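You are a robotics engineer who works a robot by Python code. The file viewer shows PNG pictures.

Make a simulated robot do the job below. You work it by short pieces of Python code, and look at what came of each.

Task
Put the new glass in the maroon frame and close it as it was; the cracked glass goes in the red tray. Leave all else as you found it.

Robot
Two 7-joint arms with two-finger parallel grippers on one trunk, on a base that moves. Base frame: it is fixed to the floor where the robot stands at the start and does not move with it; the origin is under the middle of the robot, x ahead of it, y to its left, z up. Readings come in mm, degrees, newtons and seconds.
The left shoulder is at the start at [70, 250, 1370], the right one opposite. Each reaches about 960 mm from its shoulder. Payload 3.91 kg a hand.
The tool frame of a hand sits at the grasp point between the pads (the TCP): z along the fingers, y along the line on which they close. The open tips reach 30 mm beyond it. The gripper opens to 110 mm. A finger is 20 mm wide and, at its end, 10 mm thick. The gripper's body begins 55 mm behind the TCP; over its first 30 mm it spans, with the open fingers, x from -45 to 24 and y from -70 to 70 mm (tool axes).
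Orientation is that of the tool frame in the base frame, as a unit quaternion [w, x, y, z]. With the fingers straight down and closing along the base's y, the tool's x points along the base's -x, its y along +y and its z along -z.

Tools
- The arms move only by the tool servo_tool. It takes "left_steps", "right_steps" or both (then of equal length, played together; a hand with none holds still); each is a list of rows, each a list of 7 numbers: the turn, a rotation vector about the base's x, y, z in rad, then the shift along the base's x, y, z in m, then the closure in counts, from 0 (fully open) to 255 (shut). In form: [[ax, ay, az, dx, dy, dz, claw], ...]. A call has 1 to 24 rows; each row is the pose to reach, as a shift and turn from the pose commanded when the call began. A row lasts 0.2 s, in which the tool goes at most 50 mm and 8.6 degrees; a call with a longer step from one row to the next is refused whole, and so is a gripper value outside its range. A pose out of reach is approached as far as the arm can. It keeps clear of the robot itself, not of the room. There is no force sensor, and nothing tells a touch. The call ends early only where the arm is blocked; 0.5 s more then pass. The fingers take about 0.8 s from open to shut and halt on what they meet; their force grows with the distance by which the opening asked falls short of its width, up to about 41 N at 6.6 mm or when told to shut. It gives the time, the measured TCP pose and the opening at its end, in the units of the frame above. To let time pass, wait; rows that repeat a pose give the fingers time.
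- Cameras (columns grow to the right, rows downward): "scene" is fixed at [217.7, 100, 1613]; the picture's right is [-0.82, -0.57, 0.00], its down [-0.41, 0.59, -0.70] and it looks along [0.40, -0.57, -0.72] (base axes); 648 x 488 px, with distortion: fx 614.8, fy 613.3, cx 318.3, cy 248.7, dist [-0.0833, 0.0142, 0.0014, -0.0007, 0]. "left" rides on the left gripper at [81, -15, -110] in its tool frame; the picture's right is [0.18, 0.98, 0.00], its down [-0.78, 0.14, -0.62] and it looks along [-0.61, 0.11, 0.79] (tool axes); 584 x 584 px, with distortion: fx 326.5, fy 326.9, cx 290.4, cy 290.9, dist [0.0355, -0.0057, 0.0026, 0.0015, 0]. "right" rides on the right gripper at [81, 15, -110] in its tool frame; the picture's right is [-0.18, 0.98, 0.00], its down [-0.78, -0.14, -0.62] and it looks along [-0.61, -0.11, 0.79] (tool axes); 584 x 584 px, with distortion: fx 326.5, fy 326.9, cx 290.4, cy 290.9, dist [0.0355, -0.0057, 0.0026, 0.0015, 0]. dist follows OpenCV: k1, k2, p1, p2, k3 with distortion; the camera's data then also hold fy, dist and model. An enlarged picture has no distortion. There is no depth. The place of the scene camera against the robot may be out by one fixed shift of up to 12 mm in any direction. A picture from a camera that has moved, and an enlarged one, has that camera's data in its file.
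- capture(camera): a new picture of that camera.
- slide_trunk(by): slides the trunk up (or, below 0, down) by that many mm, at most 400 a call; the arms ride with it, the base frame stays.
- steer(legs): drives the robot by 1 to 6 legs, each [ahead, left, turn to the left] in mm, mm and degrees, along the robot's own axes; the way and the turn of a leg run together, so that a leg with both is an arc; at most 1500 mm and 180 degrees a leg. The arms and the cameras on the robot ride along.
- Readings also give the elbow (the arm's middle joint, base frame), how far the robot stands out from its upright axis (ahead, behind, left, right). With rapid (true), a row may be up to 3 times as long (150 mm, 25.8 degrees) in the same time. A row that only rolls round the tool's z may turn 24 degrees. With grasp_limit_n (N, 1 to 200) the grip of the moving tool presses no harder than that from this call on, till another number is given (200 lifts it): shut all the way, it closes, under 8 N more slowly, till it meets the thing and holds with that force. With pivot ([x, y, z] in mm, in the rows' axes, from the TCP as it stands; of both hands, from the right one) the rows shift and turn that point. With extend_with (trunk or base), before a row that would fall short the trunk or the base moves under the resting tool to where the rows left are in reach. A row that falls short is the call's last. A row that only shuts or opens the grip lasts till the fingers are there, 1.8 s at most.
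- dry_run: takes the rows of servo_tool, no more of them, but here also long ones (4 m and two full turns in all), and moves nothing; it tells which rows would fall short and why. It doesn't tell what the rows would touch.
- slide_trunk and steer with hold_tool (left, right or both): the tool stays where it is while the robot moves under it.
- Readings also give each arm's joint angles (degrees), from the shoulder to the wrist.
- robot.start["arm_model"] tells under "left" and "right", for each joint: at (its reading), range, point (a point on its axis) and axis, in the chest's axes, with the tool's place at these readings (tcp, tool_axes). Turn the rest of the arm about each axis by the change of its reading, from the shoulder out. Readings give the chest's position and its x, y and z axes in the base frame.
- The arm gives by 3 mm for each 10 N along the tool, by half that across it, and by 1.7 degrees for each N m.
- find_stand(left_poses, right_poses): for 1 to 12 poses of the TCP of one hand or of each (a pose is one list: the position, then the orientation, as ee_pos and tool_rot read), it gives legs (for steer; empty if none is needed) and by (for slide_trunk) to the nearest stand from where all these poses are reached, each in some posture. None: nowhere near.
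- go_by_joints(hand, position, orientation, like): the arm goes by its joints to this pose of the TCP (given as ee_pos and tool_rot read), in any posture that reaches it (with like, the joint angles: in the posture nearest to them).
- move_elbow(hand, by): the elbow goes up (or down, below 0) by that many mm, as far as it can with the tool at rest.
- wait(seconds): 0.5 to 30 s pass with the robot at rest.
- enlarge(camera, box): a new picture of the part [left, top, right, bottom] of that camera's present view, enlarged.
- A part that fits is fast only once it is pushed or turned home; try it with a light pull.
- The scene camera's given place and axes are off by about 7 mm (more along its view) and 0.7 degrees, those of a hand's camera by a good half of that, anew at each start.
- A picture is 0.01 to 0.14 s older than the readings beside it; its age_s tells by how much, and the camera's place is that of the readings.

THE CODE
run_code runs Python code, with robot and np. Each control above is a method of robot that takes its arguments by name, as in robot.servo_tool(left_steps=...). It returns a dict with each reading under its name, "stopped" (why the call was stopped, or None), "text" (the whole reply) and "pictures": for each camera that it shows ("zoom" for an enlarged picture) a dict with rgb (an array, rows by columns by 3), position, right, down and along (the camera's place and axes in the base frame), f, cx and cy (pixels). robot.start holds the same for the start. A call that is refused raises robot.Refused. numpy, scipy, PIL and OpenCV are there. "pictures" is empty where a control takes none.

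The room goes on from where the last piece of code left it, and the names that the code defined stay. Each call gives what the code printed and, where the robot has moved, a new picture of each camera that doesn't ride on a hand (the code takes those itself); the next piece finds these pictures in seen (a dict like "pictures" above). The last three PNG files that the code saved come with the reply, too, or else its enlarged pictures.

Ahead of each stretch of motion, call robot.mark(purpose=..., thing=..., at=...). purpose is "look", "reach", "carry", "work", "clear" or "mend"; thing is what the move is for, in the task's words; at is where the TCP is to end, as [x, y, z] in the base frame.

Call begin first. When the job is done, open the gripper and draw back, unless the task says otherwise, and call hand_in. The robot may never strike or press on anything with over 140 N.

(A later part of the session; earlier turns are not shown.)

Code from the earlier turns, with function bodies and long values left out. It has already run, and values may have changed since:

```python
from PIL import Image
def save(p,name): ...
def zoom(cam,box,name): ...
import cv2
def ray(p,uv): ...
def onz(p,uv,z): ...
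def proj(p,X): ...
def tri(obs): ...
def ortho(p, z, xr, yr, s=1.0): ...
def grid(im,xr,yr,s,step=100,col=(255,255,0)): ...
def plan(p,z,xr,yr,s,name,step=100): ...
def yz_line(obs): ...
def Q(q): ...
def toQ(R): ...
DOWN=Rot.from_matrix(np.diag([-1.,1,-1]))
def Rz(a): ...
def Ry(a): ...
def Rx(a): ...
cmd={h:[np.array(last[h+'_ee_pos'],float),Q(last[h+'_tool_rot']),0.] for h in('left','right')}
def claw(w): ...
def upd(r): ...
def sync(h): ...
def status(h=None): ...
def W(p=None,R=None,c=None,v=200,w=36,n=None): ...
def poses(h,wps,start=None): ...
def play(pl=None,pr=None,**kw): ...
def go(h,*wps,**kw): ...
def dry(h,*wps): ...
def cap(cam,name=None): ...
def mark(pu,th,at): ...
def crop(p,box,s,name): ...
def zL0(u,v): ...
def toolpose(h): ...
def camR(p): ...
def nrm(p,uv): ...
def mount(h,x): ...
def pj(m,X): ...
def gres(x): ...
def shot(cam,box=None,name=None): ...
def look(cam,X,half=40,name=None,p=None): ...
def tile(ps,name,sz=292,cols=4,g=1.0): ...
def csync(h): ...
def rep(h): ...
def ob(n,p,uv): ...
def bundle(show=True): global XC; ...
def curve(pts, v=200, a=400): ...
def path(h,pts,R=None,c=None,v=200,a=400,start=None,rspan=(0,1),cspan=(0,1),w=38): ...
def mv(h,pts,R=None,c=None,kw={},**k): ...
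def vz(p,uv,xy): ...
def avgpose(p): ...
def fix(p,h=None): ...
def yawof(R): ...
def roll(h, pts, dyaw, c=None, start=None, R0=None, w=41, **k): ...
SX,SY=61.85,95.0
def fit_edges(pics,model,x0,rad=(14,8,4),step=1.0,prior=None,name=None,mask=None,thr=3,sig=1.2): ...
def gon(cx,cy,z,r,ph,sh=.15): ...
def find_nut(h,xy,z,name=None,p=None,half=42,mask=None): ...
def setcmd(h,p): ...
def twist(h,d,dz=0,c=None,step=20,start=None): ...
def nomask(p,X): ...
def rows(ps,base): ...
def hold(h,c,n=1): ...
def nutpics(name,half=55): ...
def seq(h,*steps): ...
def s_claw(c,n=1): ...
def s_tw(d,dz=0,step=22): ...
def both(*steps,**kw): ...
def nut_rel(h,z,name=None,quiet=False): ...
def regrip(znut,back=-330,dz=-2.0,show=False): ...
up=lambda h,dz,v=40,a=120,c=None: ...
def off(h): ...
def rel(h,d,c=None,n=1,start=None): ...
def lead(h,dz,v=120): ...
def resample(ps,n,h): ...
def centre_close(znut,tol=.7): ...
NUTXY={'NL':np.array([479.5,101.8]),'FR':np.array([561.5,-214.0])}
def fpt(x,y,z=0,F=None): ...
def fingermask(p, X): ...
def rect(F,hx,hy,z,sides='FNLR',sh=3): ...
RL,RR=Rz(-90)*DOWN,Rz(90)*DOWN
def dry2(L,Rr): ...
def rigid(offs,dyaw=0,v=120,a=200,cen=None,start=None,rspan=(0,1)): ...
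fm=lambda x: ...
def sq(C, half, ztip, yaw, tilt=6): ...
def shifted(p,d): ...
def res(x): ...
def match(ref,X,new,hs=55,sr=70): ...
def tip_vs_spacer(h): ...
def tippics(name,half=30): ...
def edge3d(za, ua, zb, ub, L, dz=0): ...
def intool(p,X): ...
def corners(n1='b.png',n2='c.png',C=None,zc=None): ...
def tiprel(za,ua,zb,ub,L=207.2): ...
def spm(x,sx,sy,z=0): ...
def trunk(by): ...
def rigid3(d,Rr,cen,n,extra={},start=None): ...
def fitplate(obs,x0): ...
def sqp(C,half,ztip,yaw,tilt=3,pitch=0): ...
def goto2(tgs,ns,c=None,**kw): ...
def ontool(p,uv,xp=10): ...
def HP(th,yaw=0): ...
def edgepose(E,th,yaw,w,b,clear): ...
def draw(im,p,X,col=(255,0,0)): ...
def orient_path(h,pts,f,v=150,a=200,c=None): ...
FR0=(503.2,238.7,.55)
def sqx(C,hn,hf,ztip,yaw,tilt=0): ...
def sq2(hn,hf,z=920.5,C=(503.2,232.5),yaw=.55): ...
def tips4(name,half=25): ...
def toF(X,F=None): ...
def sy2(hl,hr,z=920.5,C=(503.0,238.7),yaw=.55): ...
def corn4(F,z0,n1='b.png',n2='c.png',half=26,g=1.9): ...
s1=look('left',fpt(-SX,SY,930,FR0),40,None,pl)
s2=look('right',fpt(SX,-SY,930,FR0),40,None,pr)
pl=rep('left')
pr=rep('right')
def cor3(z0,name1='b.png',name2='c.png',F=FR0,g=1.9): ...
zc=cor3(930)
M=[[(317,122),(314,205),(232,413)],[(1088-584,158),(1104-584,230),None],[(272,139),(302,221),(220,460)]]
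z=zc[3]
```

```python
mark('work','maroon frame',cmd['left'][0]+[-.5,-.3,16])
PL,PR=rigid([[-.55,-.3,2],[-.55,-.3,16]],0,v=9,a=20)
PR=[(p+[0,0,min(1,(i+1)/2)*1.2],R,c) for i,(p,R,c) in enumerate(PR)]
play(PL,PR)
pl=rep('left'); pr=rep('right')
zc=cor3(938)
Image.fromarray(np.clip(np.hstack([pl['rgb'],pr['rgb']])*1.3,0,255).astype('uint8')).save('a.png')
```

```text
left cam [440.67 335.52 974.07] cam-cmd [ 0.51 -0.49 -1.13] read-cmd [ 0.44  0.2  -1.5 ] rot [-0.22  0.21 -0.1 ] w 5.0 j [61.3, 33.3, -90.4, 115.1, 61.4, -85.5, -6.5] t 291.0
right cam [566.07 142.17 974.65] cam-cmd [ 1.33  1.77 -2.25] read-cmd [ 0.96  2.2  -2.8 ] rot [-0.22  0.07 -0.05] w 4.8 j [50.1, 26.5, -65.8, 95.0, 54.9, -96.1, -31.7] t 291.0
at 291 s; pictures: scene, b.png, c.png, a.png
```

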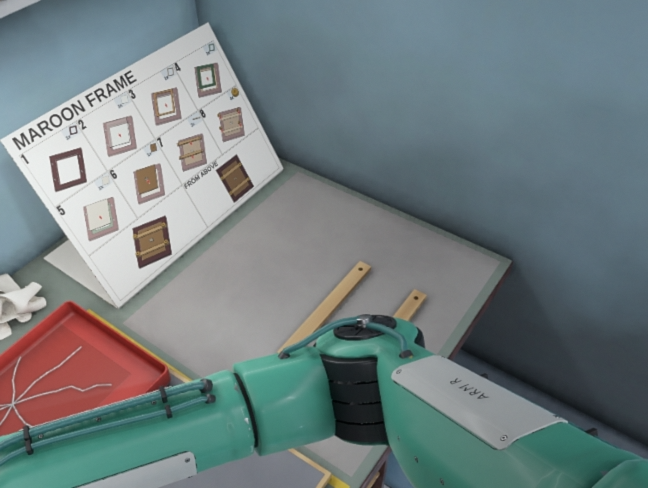

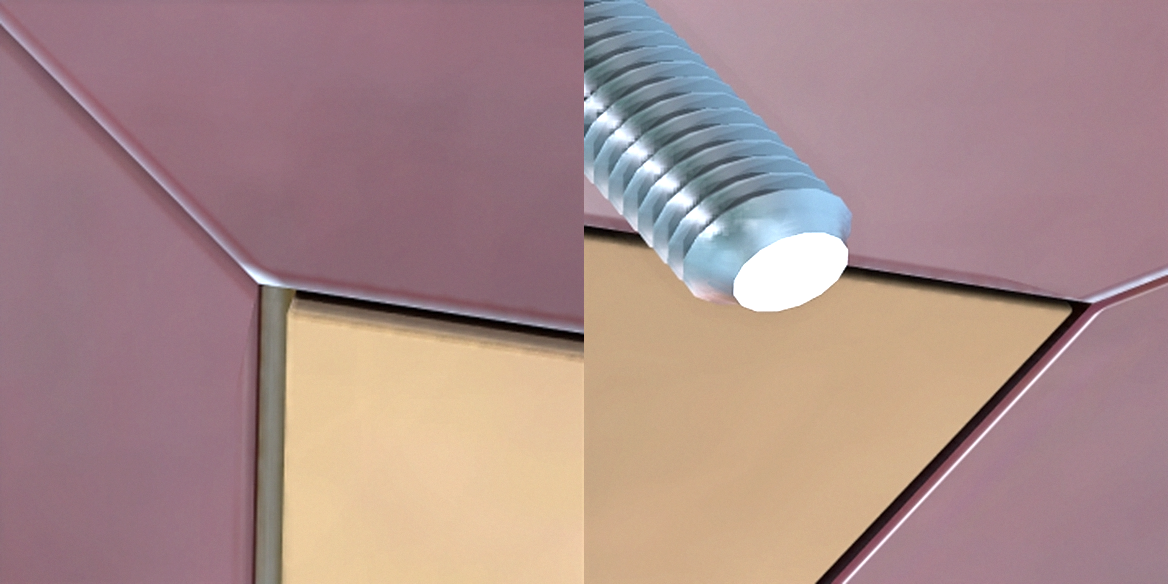

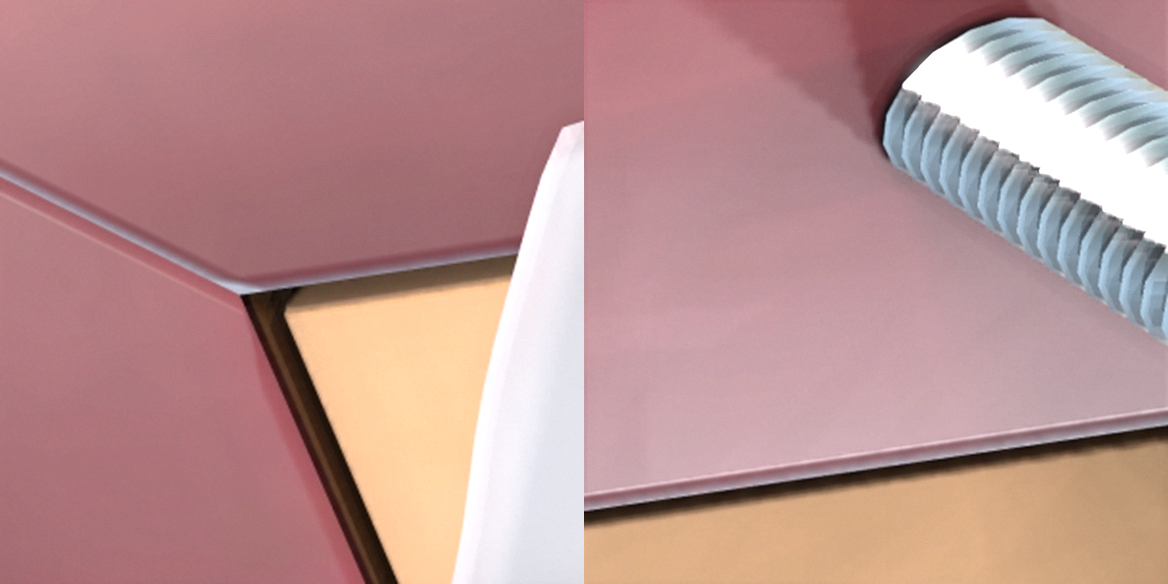

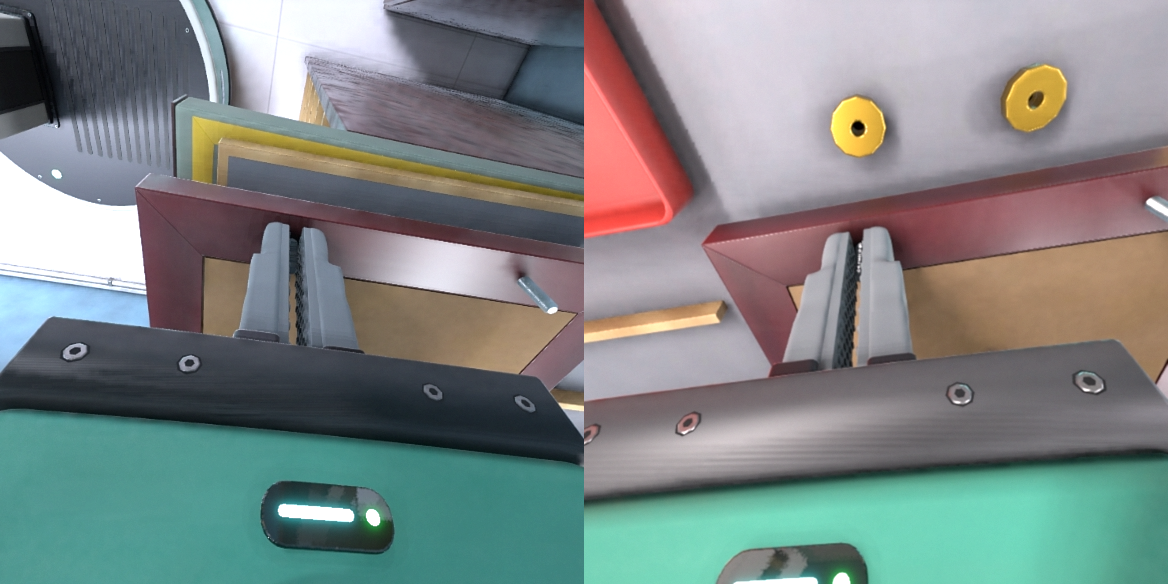

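```python
FW=(500,-38,0.0)
def yawrows(h,p,y0,y1,z=958.5):
    # long dry run: go to p at the present yaw, then sweep
    cur=(cmd[h][1]*DOWN.inv()).as_rotvec(degrees=True)[2]
    ws=[W([p[0],p[1],z+30],Rz(cur)*DOWN,n=1),W([p[0],p[1],z],n=1)]
    for y in list(np.linspace(cur,y0,3)[1:])+list(np.linspace(y0,y1,12)[1:]): ws.append(W(None,Rz(y)*DOWN,n=1))
    return poses(h,ws)
for h,st,y0,y1 in(('left',(-SX,SY),-225,105),('left',(SX,SY),-225,105),('right',(SX,-SY),225,-105),('right',(-SX,-SY),225,-105)):
    p=fpt(*st,0,FW); ps=yawrows(h,p,y0,y1)
    try: print(h,p[:2],robot.dry_run(**{h+'_steps':rows(ps,cmd[h])})['text'])
    except Exception as e: print(h,e)
dry('right',W([456,-373,1000],RR),W([456,-373,914]),W([561,-373,914]),W([500,-38,990],DOWN),W([500,-38,948],Rz(-90)*DOWN),W([546,-489,990]),W([546,-489,934]))
```

```text
left [438.15  57.  ] left hand would fall short: row 1, 2, 3, 4, 5, 6, 7, 8, 9, 10, 11, 12, 13, 14, 15 (row 1: the arm would meet the other arm; short by 36.0 mm and 0.0 degrees; the last pose is in reach with the trunk moved by 50.0 mm; with extend_with the robot looks for a place from which the rows are in reach)
left [561.85  57.  ] left hand would fall short: row 1, 2, 3, 4, 5, 6, 7, 8, 9, 10, 11, 12, 13, 14, 15 (row 1: the arm would meet the other arm; short by 150.0 mm and 0.0 degrees; the last pose is in reach with the trunk moved by -300.0 mm; with extend_with the robot looks for a place from which the rows are in reach)
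right [ 561.85 -133.  ] right hand would fall short: row 4, 5 (row 4: joint 7 at its end (1 is at the shoulder); short by 0.0 mm and 12.0 degrees; another posture of the arm reaches the last pose; with extend_with the robot looks for a place from which the rows are in reach)
right [ 438.15 -133.  ] every row is in reach
every row is in reach
at 291 s; pictures: scene
```

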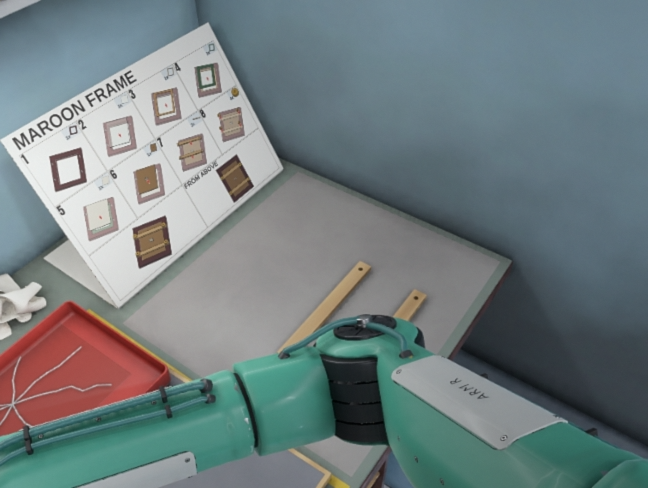

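```python
def pair(stL,stR,yl,yr,n=12):
    out={}
    for h,st,(y0,y1) in(('left',stL,yl),('right',stR,yr)):
        p=fpt(*st,0,FW); cur=(cmd[h][1]*DOWN.inv()).as_rotvec(degrees=True)[2]
        ws=[W(cmd[h][0]+[0,-277,20],n=1),W([p[0],p[1],958.5],n=1)]
        for y in list(np.linspace(cur,y0,3)[1:])+list(np.linspace(y0,y1,n)[1:]): ws.append(W(None,Rz(y)*DOWN,n=1))
        out[h+'_steps']=rows(poses(h,ws),cmd[h])
    return robot.dry_run(**out)['text']
print(pair((-SX,SY),(SX,-SY),(90,-240),(205,-125)))
print(pair((SX,SY),(-SX,-SY),(90,-240),(215,-115)))
```

```text
every row is in reach
every row is in reach
at 291 s; pictures: scene
```

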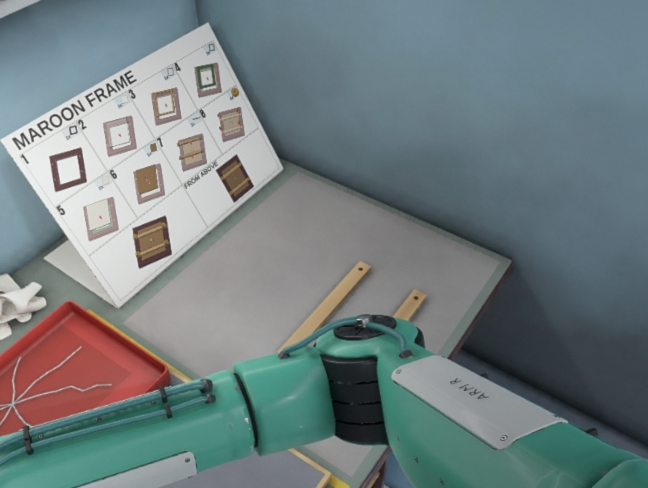

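```python
d=np.array([-1.5,-276.6,-25.0])
mark('carry','maroon frame',cmd['left'][0]+d)
PL,PR=rigid([[0,0,26],[d[0],d[1],26],d+[0,0,6]],0,v=110,a=110)
print(len(PL))
for a in PL: print((a[0]-cmd['left'][0]).round(0),end=' ')
```

```text
20
[0. 0. 2.] [0. 0. 9.] [-0. -3. 19.] [ -0. -17.  24.] [ -0. -37.  26.] [ -0. -59.  26.] [ -0. -81.  26.] [  -1. -102.   26.] [  -1. -124.   26.] [  -1. -146.   26.] [  -1. -168.   26.] [  -1. -190.   26.] [  -1. -212.   26.] [  -1. -234.   26.] [  -1. -255.   24.] [  -1. -272.   15.] [  -2. -277.    1.] [  -2. -277.  -10.] [  -2. -277.  -17.] [  -2. -277.  -19.]
at 291 s; pictures: none, as the robot has not moved
```

```python
st={h:[PL[-1],PR[-1]][i] for i,h in enumerate(('left','right'))}
PL2=PL[:-1]+rel('left',[0,0,-6],n=4,start=st['left']); PR2=PR[:-1]+rel('right',[0,0,-7.2],n=4,start=st['right'])
play(PL2,PR2)
pl=rep('left'); pr=rep('right')
Image.fromarray(np.clip(np.hstack([pl['rgb'],pr['rgb']])*1.3,0,255).astype('uint8')).save('a.png')
print(cmd['left'][0],cmd['right'][0])
```

```text
left cam [438.28  58.13 950.69] cam-cmd [-0.38 -1.27  0.49] read-cmd [-1.76  0.1   0.5 ] rot [ 0.14  0.15 -0.09] w 5.1 j [60.3, -6.8, -92.5, 81.0, 60.6, -86.8, -0.2] t 295.9
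right cam [ 563.38 -135.7   949.37] cam-cmd [ 0.15  0.5  -1.33] read-cmd [-0.94  0.2  -1.5 ] rot [ 0.21  0.03 -0.09] w 4.8 j [42.8, 54.8, -58.4, 93.9, 64.2, -82.7, -57.1] t 295.9
[438.66  59.4  950.2 ] [ 563.24 -136.2   950.7 ]
at 296 s; pictures: scene, a.png
```

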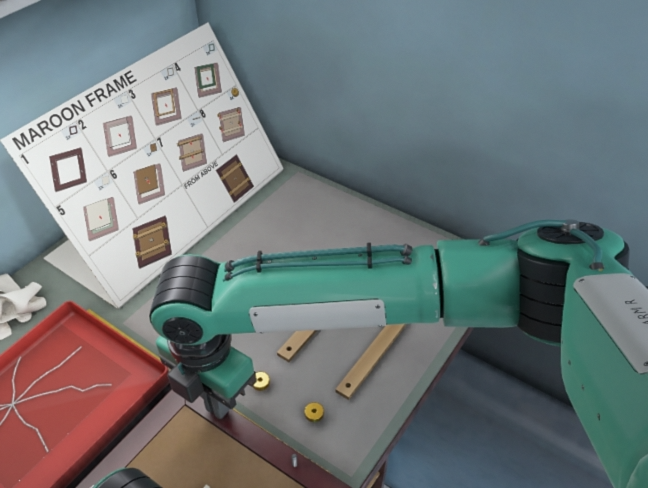

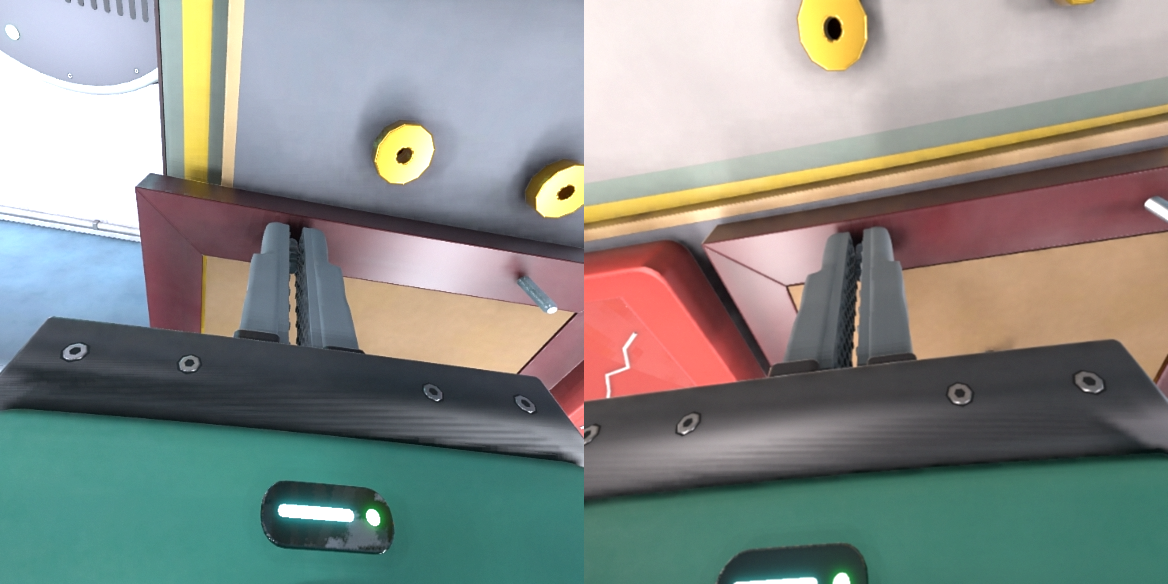

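```python
print(NUTXY)
mark('clear','maroon frame',cmd['right'][0]+[0,0,30])
both(s_claw(claw(11)),s_claw(claw(22)))
pL=cmd['left'][0]; pR=cmd['right'][0]
mark('reach','far bar',[561,-372.7,914])
PR=path('right',[pR+[0,0,42],np.array([561,-345,975.])],RR,claw(40),v=170,a=250,cspan=(.4,.8))
PL=path('left',[pL+[0,0,40],np.array([479.5,101.8,985.])],RL,claw(40),v=90,a=150,cspan=(.5,.9))
play(PL,PR)
pl=rep('left'); pr=rep('right')
Image.fromarray(np.clip(np.hstack([pl['rgb'],pr['rgb']])*1.15,0,255).astype('uint8')).save('a.png')
xn,_=find_nut('left',(479.5,101.8),908.5,None,pl)
plan(pr,890.4,(420,600),(-470,-250),4,'b.png',20)
```

```text
{'NL': array([479.5, 101.8]), 'FR': array([ 561.5, -214. ]), 'FL': array([561.3 ,  98.65]), 'NR': array([ 471.9 , -215.77])}
left cam [479.78 101.38 985.19] cam-cmd [ 0.28 -0.42  0.19] read-cmd [-0.8  0.6 -0.1] rot [-0.21  0.7   0.14] w 40.2 j [64.0, -0.7, -89.4, 84.5, 64.5, -88.1, -4.4] t 300.7
right cam [ 560.26 -342.92  974.55] cam-cmd [-0.74  2.08 -0.45] read-cmd [-0.9  2.1 -1.2] rot [0.19 0.06 0.26] w 40.0 j [42.3, 66.5, -53.7, 77.5, 74.9, -77.8, -83.6] t 300.7
left nut [480.25 104.08] r 12.58 ph 21.7 e 0.58 rel [0.46 2.69] tool [ 2.97  1.41 76.67]
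at 301 s; pictures: scene, a.png, b.png
```

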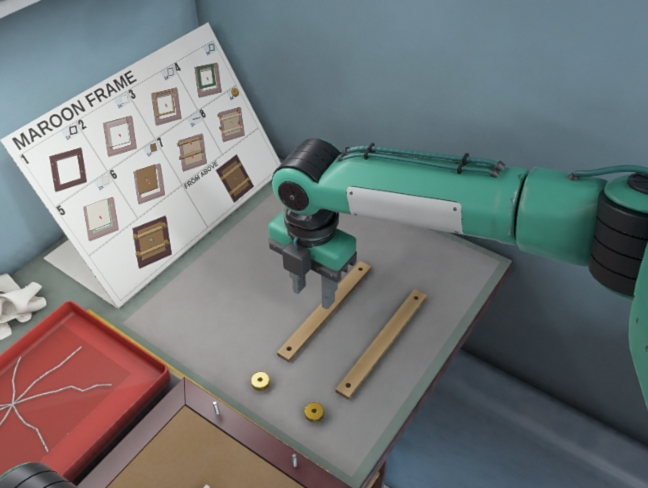

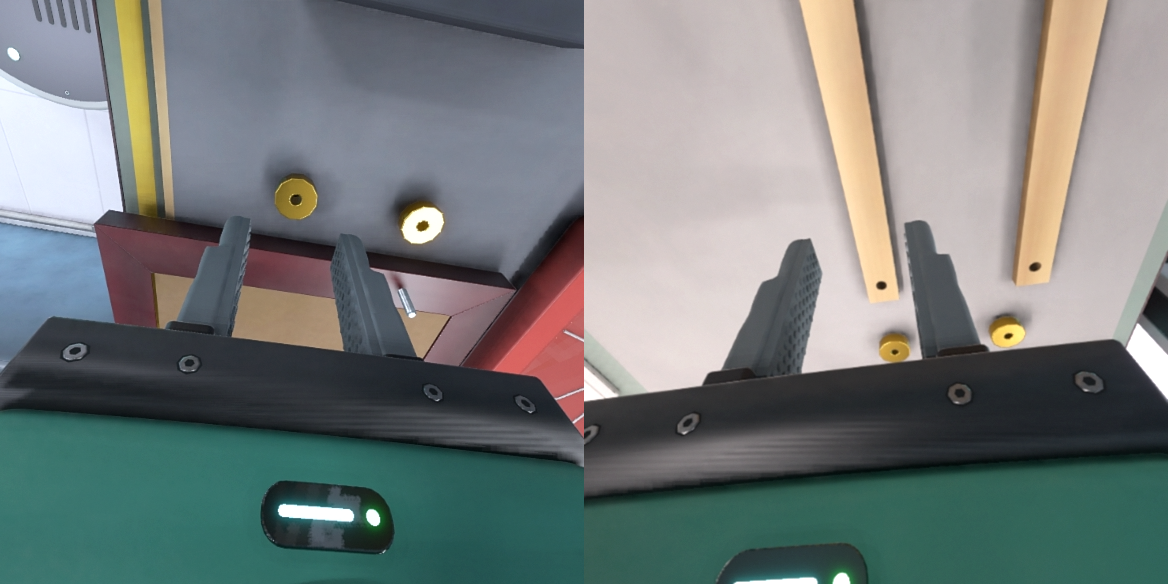

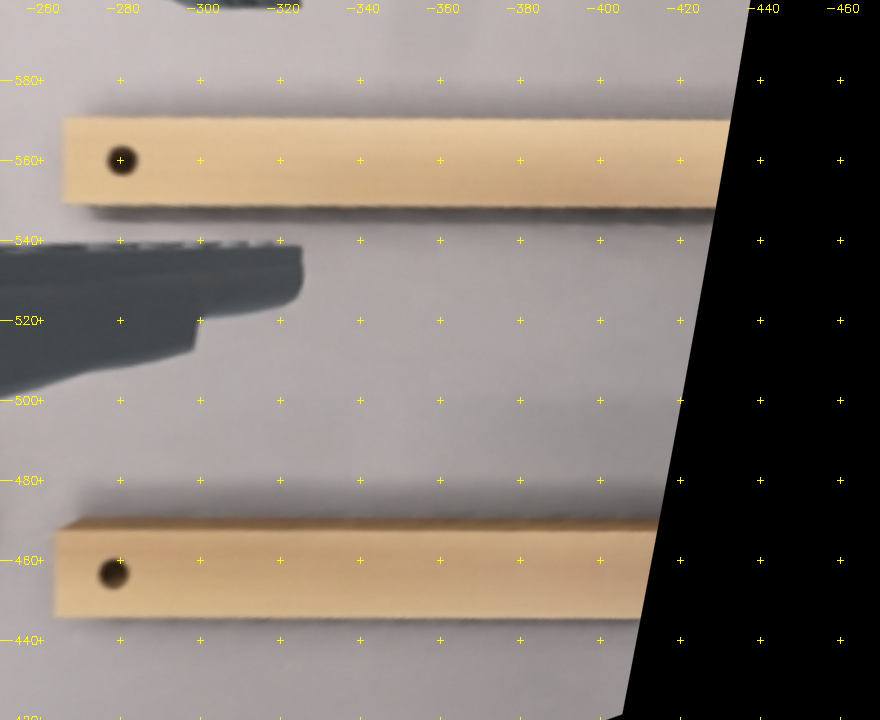

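```python
gR=np.array([559.3,-415.4,914.6])-[-.5,1.6,-.6]; RB=Rz(-.3-.2)*RR
gL=np.array([479.8,103.0,928.5])-[0,0,0]
mark('reach','far bar',gR)
PR=path('right',[gR+[0,0,30],gR],RB,claw(40),v=110,a=180)
PL=path('left',[gL+[0,0,20],gL],RL,claw(40),v=70,a=120)
play(PL,PR)
pl=rep('left'); pr=rep('right')
xn,_=nut_rel('left',908.5,'b.png')
Image.fromarray(np.clip(np.hstack([pl['rgb'],pr['rgb']])*1.15,0,255).astype('uint8')).save('a.png')
def hole(h,X,p=None,half=22,name=None,r0=3.8,mask=None):
    z=look(h,X,half,None,p)
    s=10.;xr=(X[0]-9,X[0]+9);yr=(X[1]-9,X[1]+9); o=ortho(z,X[2],xr,yr,s).astype('f').sum(2)
    k=np.zeros((101,101),'f');cv2.circle(k,(50,50),48,1,-1);cv2.circle(k,(50,50),37,-1,-1); k[k<0]*=(k>0).sum()/(k<0).sum()
    c=cv2.filter2D(o,-1,k,borderType=cv2.BORDER_REPLICATE); i,j=np.unravel_index(c.argmax(),c.shape); c0=(xr[1]-i/s,yr[1]-j/s)
    circ=lambda x:[((x[0]+x[2]*np.cos(a),x[1]+x[2]*np.sin(a),X[2]),(x[0]+x[2]*np.cos(a+.2),x[1]+x[2]*np.sin(a+.2),X[2])) for a in np.arange(0,6.28,.2)]
    x,e,n=fit_edges([z],circ,[*c0,r0],rad=(12,6,4),step=.3,name=name)
    return np.r_[x[:2],X[2]],x[2],e,z
H,r_,e,z=hole('right',np.array([559,-470.4,890.4]),pr,name='c.png'); print(H,r_,e,intool(z,H))
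```

```text
left cam [479.97 102.11 928.96] cam-cmd [ 0.17 -0.89  0.46] read-cmd [-0.8 -1.   0. ] rot [-0.22  0.71  0.13] w 40.2 j [60.0, -1.2, -92.0, 79.8, 61.1, -83.5, -6.8] t 302.6
right cam [ 559.4  -415.97  915.08] cam-cmd [-0.4   1.03 -0.12] read-cmd [-1.2  1.5 -0.6] rot [-0.01  0.01 -0.21] w 40.0 j [40.5, 62.1, -53.0, 59.8, 75.6, -72.1, -96.6] t 302.6
left nut [480.12 104.14] r 12.48 ph 22.1 e 0.77 rel [0.15 2.03] tool [ 2.11  0.41 20.44]
[ 558.75 -469.73  890.4 ] 3.8214426272483895 0.9551859973913286 [53.76 -0.02 24.69]
at 303 s; pictures: scene, b.png, a.png, c.png
```

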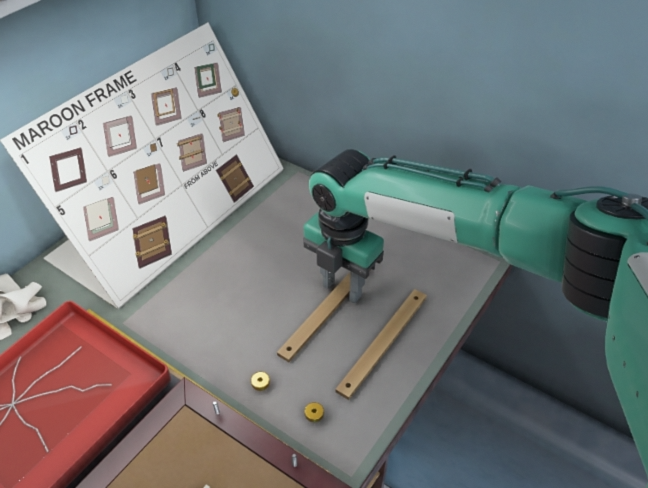

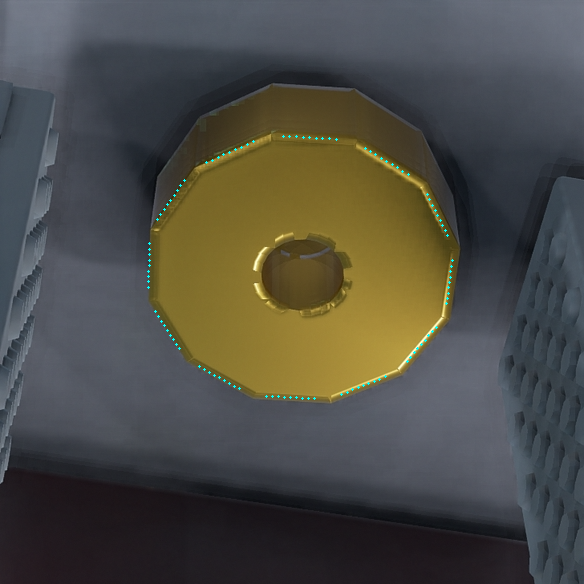

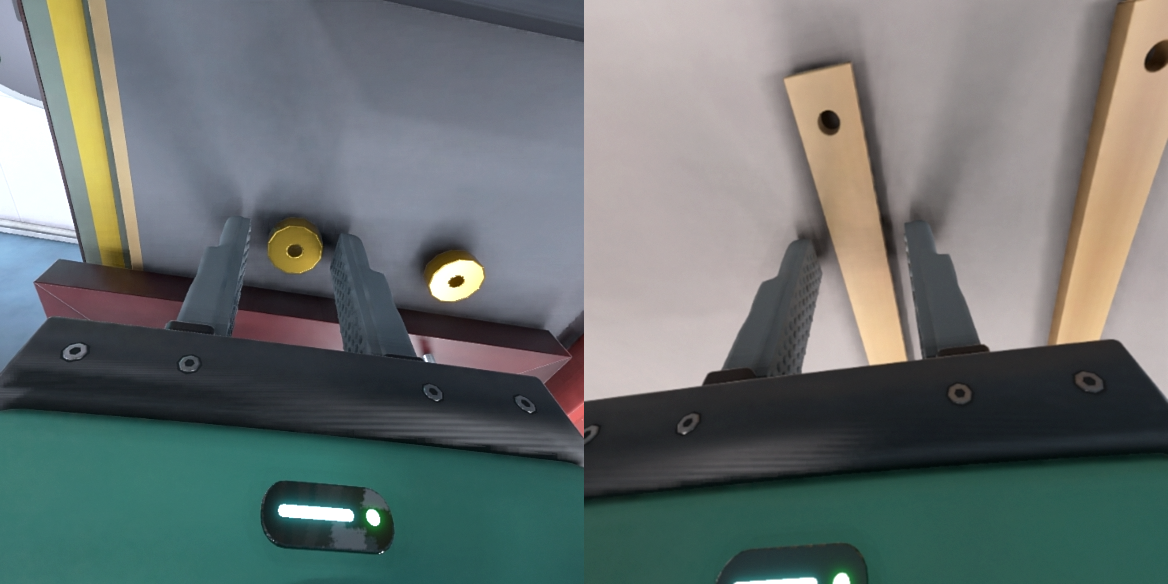

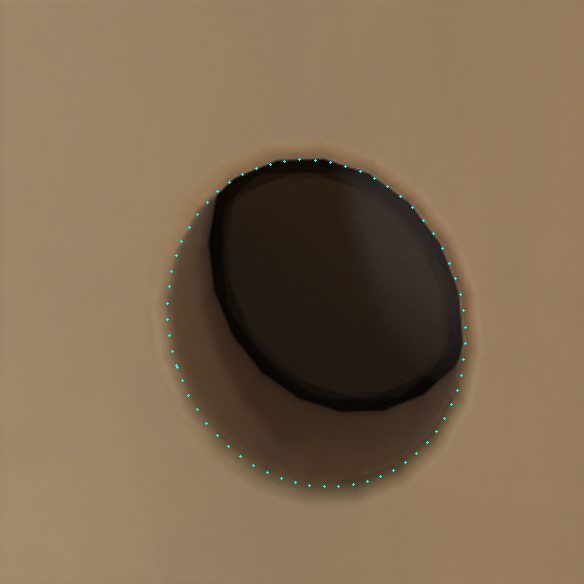

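```python
mark('reach','far bar',cmd['right'][0])
play([(cmd['left'][0]+[0,2,0],RL,claw(31)),(cmd['left'][0]+[0,2,0],RL,255)],[(cmd['right'][0],RB,claw(28)),(cmd['right'][0],RB,255)])
pr=shot('right'); H,r_,e,z=hole('right',np.array([558.8,-469.7,890.4]),pr); HT=intool(z,H); print('hole in tool',HT,pr['w'])
# bar edges in tool frame
def baredges(p,zt,x0,y0,y1):
    x,e,n=fit_edges([p],lambda x:[((x[0]+s*x[2]+x[1]*(y0-y0),y0,zt),(x[0]+s*x[2]+x[1]*(y1-y0),y1,zt)) for s in(-1,1)],[x0,0,10.75],rad=(4,3),step=1,mask=None); return x,e,n
FW=(500.9,-38.6,.55)
print(fpt(SX,-SY,0,FW),fpt(SX,SY,0,FW))
tg=fpt(SX,-SY+HT[0],939.4+4+8.4+HT[2],FW)-[0,1.2,-.5]
mark('carry','far bar',tg-[0,0,27])
RB2=Rz(.55)*RR
PR=path('right',[cmd['right'][0]+[0,0,45],np.array([561,-330,988.]),tg+[0,0,10],tg],RB2,255,v=170,a=200)
PL=path('left',[cmd['left'][0]+[0,0,45],np.array([500,97,1000.])],RL,255,v=80,a=150)
for a in PR: print(a[0].round(0),end=' ')
play(PL,PR)
pl=rep('left'); pr=rep('right')
Image.fromarray(np.clip(np.hstack([pl['rgb'],pr['rgb']])*1.15,0,255).astype('uint8')).save('a.png')
zr=look('right',fpt(SX,-SY,938,FW),45,None,pr); zl=look('left',fpt(SX,SY,935,FW),32,None,pl)
tile([zl,zr],'b.png',584,2,1.2)
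```

```text
hole in tool [54.33 -0.23 24.22] 20.7
[ 563.66 -133.      0.  ] [561.84  56.99   0.  ]
[ 560. -417.  919.] [ 560. -417.  930.] [ 560. -414.  949.] [ 560. -394.  966.] [ 561. -364.  977.] [ 561. -332.  984.] [ 561. -299.  988.] [ 562. -266.  988.] [ 562. -233.  987.] [ 562. -200.  987.] [ 562. -167.  987.] [ 563. -134.  987.] [ 563. -108.  987.] [563. -89. 985.] [563. -80. 980.] [563. -80. 977.] left cam [ 499.81   96.59 1000.37] cam-cmd [-0.19 -0.41  0.37] read-cmd [-0.6  0.2 -0.4] rot [-0.08  0.7   0.12] w 24.4 j [65.8, -1.8, -88.0, 81.5, 66.2, -88.9, -6.8] t 307.2
right cam [563.21 -77.14 975.95] cam-cmd [ 0.07  2.73 -0.56] read-cmd [-0.74  2.57 -0.72] rot [-0.1   0.12 -0.17] w 20.7 j [45.4, 50.8, -59.1, 98.5, 62.8, -88.1, -49.7] t 307.2
at 307 s; pictures: scene, a.png, b.png
```

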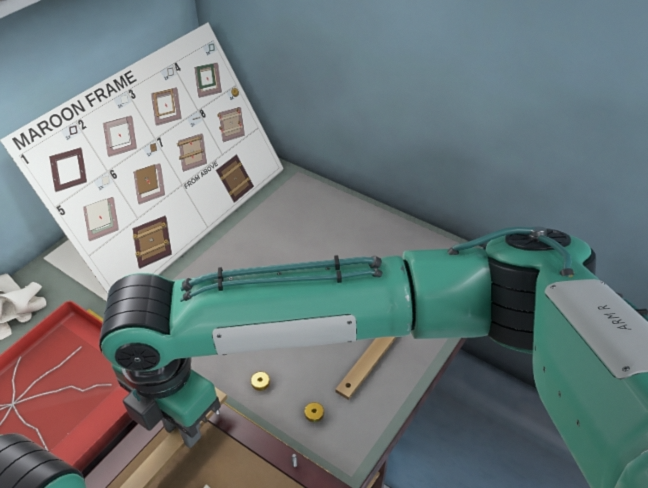

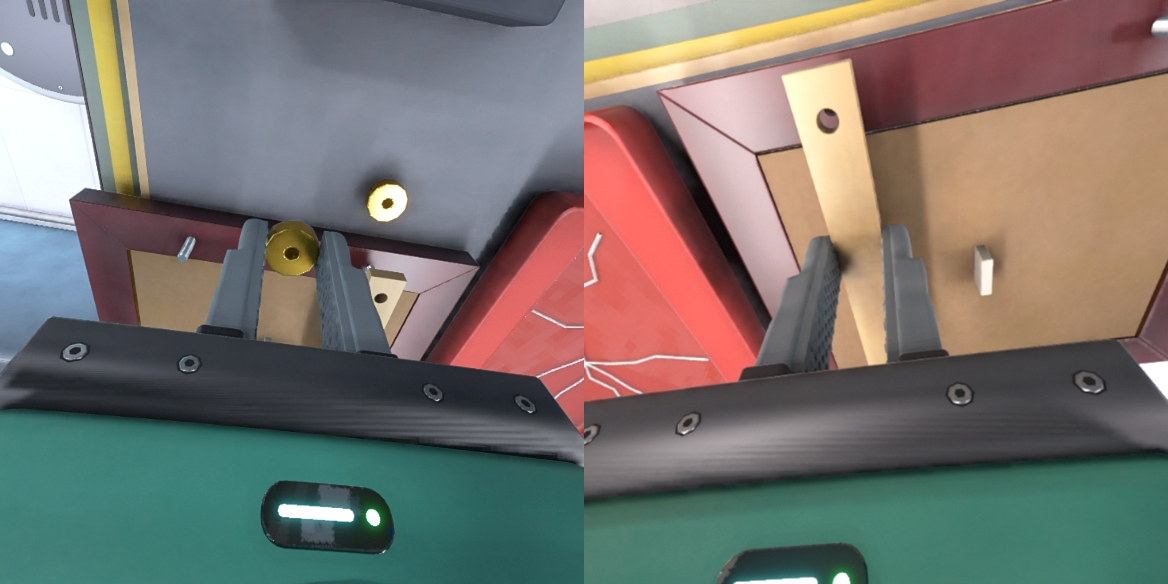

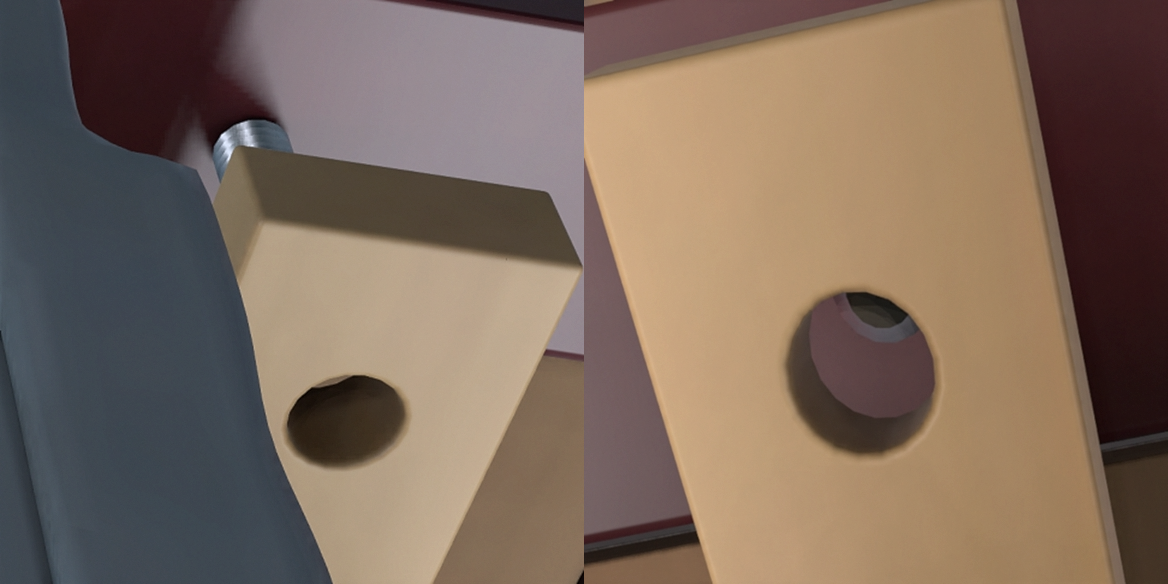

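```python
zb=pr['cp'][2]-HT[2]; print(zb)
HR=onz(zr,(278,372),zb); SR=onz(zr,(293,300),939.4); print('right hole',HR,'stud',SR,HR-SR)
HL=onz(zl,(346,420),zb); SL=onz(zl,(252,150),916); print('left hole',HL,'stud',SL,HL-SL)
def fitframe(p,F0,sides,name=None):
    def m(x): return rect(x[:3],135.2,109.5,x[3],sides)+rect(x[:3],104.55,80.0,x[3],sides)
    return fit_edges([p],m,[*F0,916],rad=(4,3,2),prior=lambda x:[(x[3]-916)*2],name=name,mask=fingermask)
s3=look('left',fpt(-SX,SY,930,FW),22,None,pl); 
c1=look('left',fpt(135.2,109.5,916,FW),22,None,pl); c0=look('left',fpt(-135.2,109.5,916,FW),22,None,pl); c2=look('right',fpt(135.2,-109.5,916,FW),22,None,pr)
tile([s3,c0,c1,c2],'a.png',584,2,1.5)
print(proj(s3,[fpt(-SX,SY,939.4,FW),fpt(-SX,SY,916,FW)]))
```

```text
951.7351351319859
right hole [ 563.67 -131.6   951.74] stud [ 563.82 -133.02  939.4 ] [-0.14  1.42 12.34]
left hole [561.02  59.2  951.74] stud [561.98  56.89 916.  ] [-0.96  2.31 35.74]
[[242.04 405.58]
 [370.85 153.4 ]]
at 307 s; pictures: a.png
```

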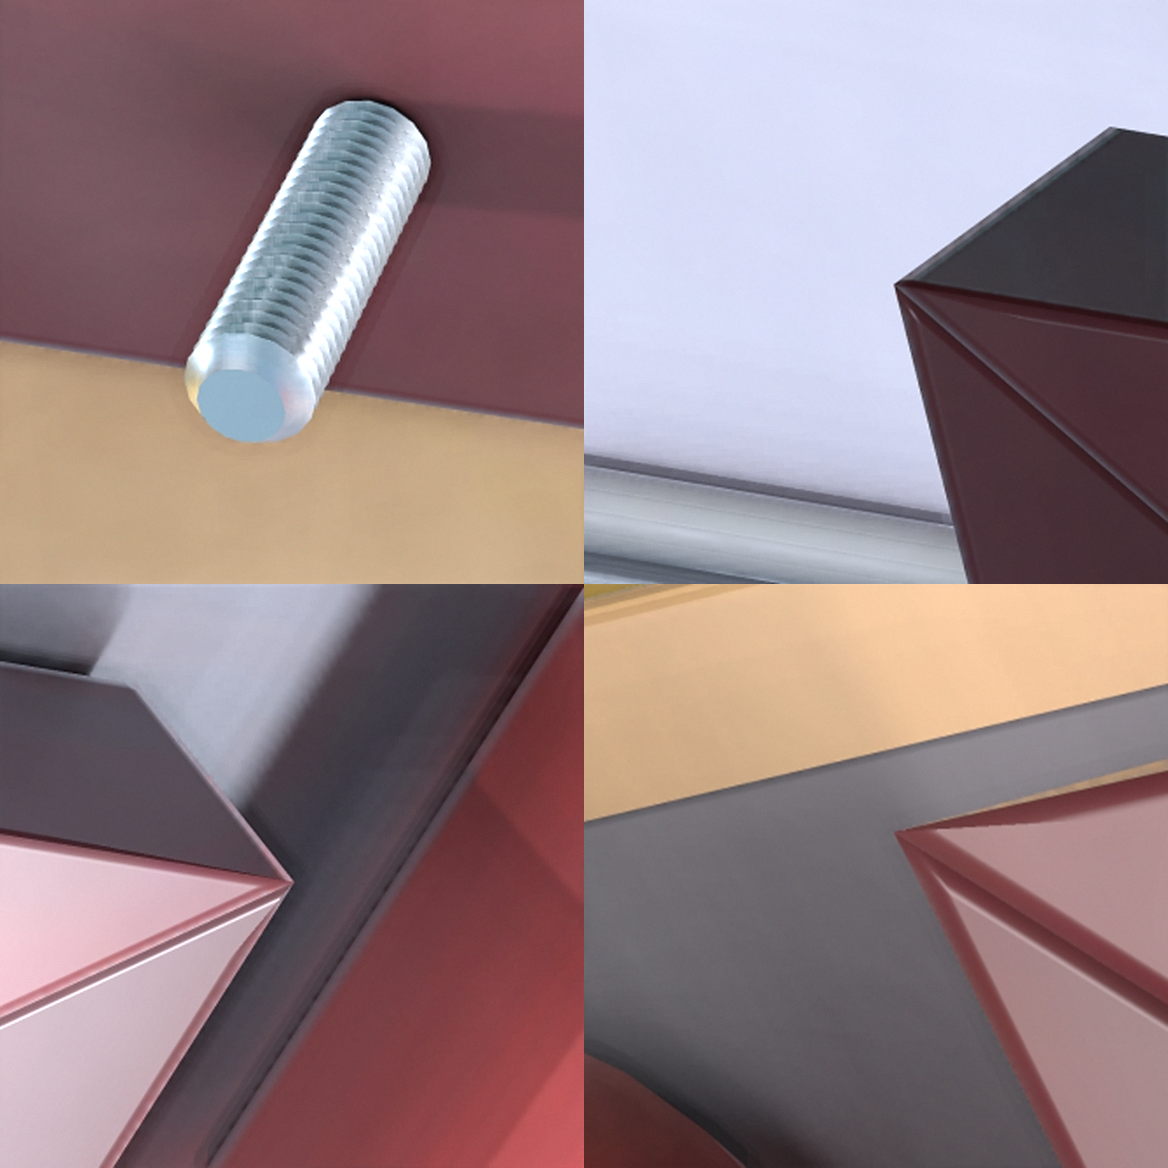

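```python
p0=cmd['right'][0]; R1=Rz(-.08)*cmd['right'][1]
mark('carry','far bar',p0+[.2,-1.7,-27.3])
ps=[(p0+[.2,-1.7,-1],R1,255),(p0+[.2,-1.7,-2.5],R1,255)]+[(p0+[.2,-1.7,-z],R1,255) for z in(4.5,6.5,8.5,10.5)]
play(None,ps)
pl=shot('left'); pr=rep('right')
zr=look('right',fpt(SX,-SY,938,FW),45,None,pr); zl=look('left',fpt(SX,SY,935,FW),32,None,pl)
tile([zl,zr],'b.png',584,2,1.2)
```

```text
right cam [564.21 -78.27 964.83] cam-cmd [ 0.87  3.31 -1.19] read-cmd [-0.34  3.17 -1.02] rot [-0.07  0.18 -0.13] w 20.7 j [44.8, 50.5, -59.4, 97.4, 62.2, -87.0, -50.3] t 308.7
at 309 s; pictures: scene, b.png
```

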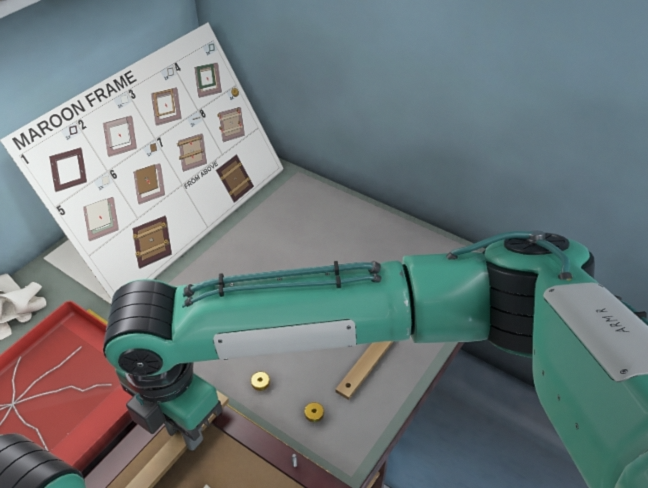

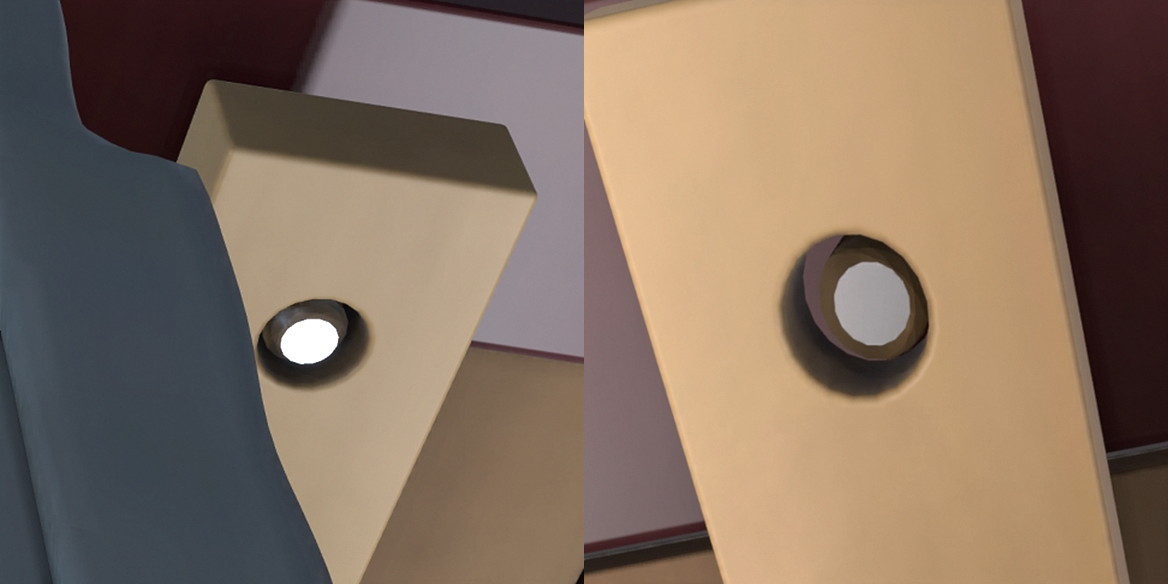

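```python
p0=cmd['right'][0].copy()
mark('carry','far bar',p0+[0,0,-16.3])
mv('right',[p0+[-.4,-.3,-16.3]],None,255,v=25,a=60)
pr=rep('right'); zr=look('right',fpt(SX,-SY,930,FW),45,None,pr); zl=look('left',fpt(SX,SY,930,FW),32,None,pl)
p0=cmd['right'][0].copy()
mark('clear','far bar',p0+[0,0,35])
play(None,[(p0,cmd['right'][1],claw(27)),(p0+[0,0,1],cmd['right'][1],claw(34))])
gR=np.array([456.0,-413.5,914.6])-[-.5,1.1,-.2]
mark('reach','near bar',gR)
mv('right',[p0+[0,0,42],np.array([470,-385,975.]),gR+[0,0,35],gR],Rz(-.2)*RR,claw(40),v=190,a=260)
pr=rep('right'); pl=shot('left')
H,r_,e,z=hole('right',np.array([455.8,-467.8,890.4]),pr); print(H,r_,e,intool(z,H))
zl2=look('left',fpt(SX,SY,930,FW),32,None,pl)
tile([zl,zr,zl2,pr],'b.png',584,2,1.2)
```

```text
right cam [562.28 -79.86 948.91] cam-cmd [-0.66  2.01 -0.81] read-cmd [-1.64  1.67 -0.72] rot [-0.1   0.04 -0.11] w 20.7 j [43.7, 50.1, -59.9, 96.2, 61.3, -85.3, -50.8] t 310.4
right cam [ 458.34 -413.3   913.06] cam-cmd [ 1.84  1.3  -1.74] read-cmd [ 0.7  1.5 -1.5] rot [ 0.12 -0.08  0.29] w 45.7 j [28.2, 77.0, -55.6, 78.9, 82.9, -61.7, -90.5] t 314.9
[ 455.6  -467.36  890.4 ] 3.846689181544003 1.4118862550425175 [54.1   2.86 22.55]
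at 315 s; pictures: scene, b.png
```

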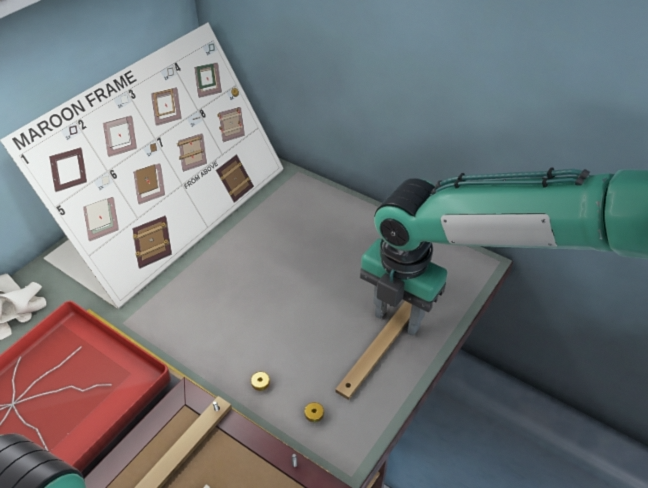

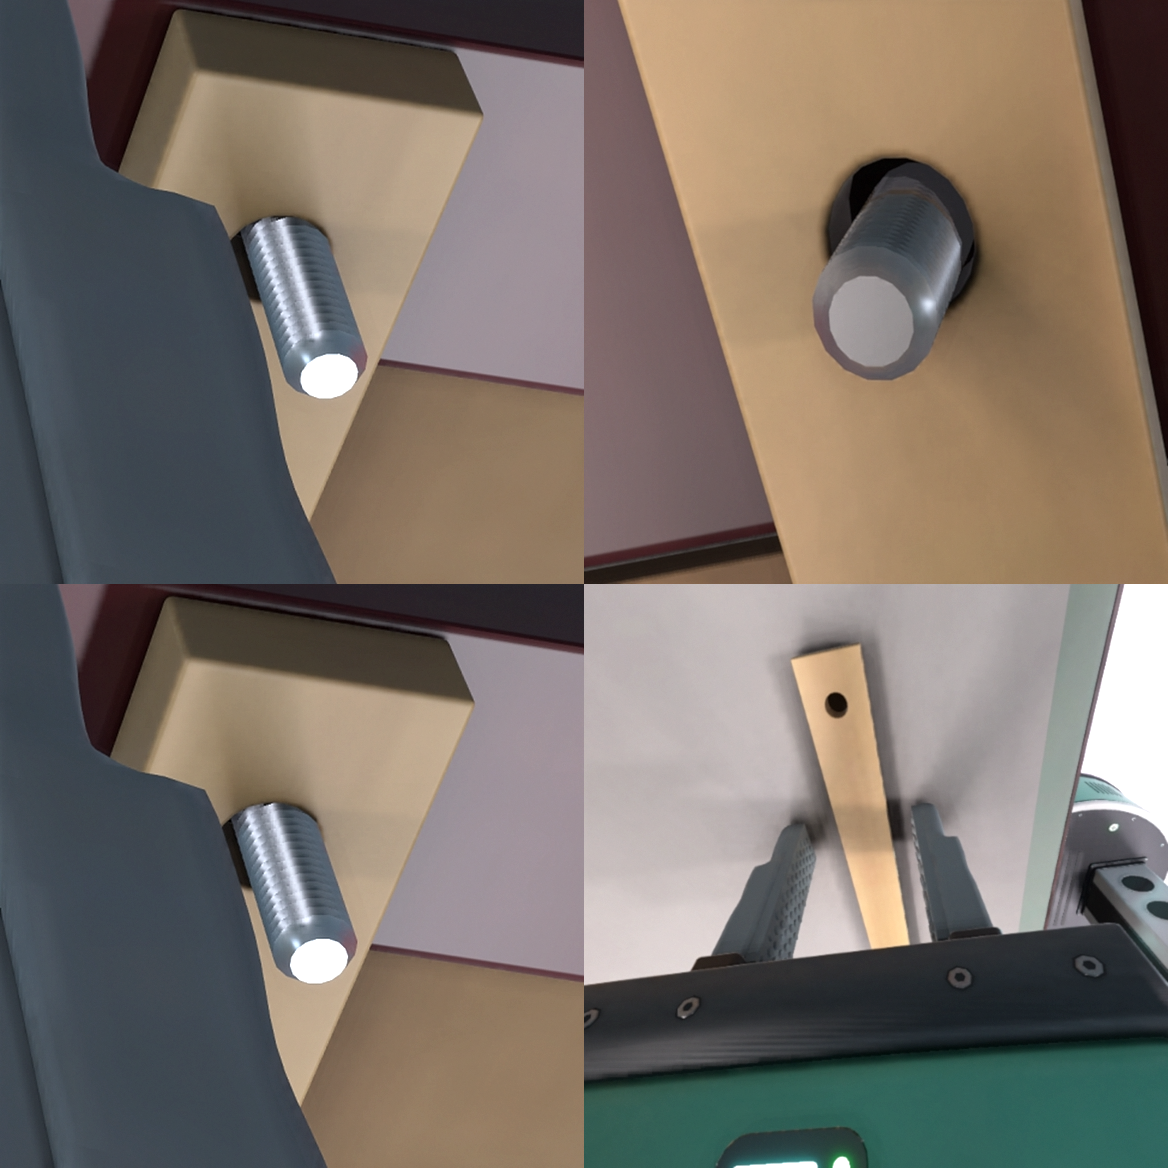

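```python
p1=cmd['right'][0]+[-2.6,0,1.3]; R1=Rz(-.25)*cmd['right'][1]
play(None,[(p1,R1,claw(34)),(p1,R1,claw(27)),(p1,R1,255)])
pr=shot('right'); H,r_,e,z=hole('right',np.array([455.7,-467.4,890.4]),pr); HT=intool(z,H); print('hole in tool',HT,pr['w'],r_)
tg=fpt(-SX+HT[1],-SY+HT[0],939.4+3.5+8.4+HT[2],FW)-[0,2.3,-.6]
mark('carry','near bar',tg-[0,0,27])
mv('right',[cmd['right'][0]+[0,0,45],np.array([452,-330,988.]),tg+[0,0,10],tg],Rz(.55)*RR,255,v=170,a=200)
pl=shot('left'); pr=rep('right')
zr=look('right',fpt(-SX,-SY,938,FW),45,None,pr); zl=look('left',fpt(-SX,SY,935,FW),32,None,pl)
tile([zl,zr],'b.png',584,2,1.2)
print(proj(zr,fpt(-SX,-SY,939.4,FW)),proj(zl,fpt(-SX,SY,916,FW)))
```

```text
hole in tool [54.44 -0.05 24.14] 20.5 3.913277230128921
right cam [441.35 -78.79 975.83] cam-cmd [ 1.95  3.26 -0.22] read-cmd [ 1.01  3.35 -0.54] rot [ 0.19  0.17 -0.18] w 20.5 j [35.7, 63.0, -59.3, 119.0, 61.1, -83.9, -39.4] t 319.9
[[294.52 300.49]] [[363.01 161.03]]
at 320 s; pictures: scene, b.png
```

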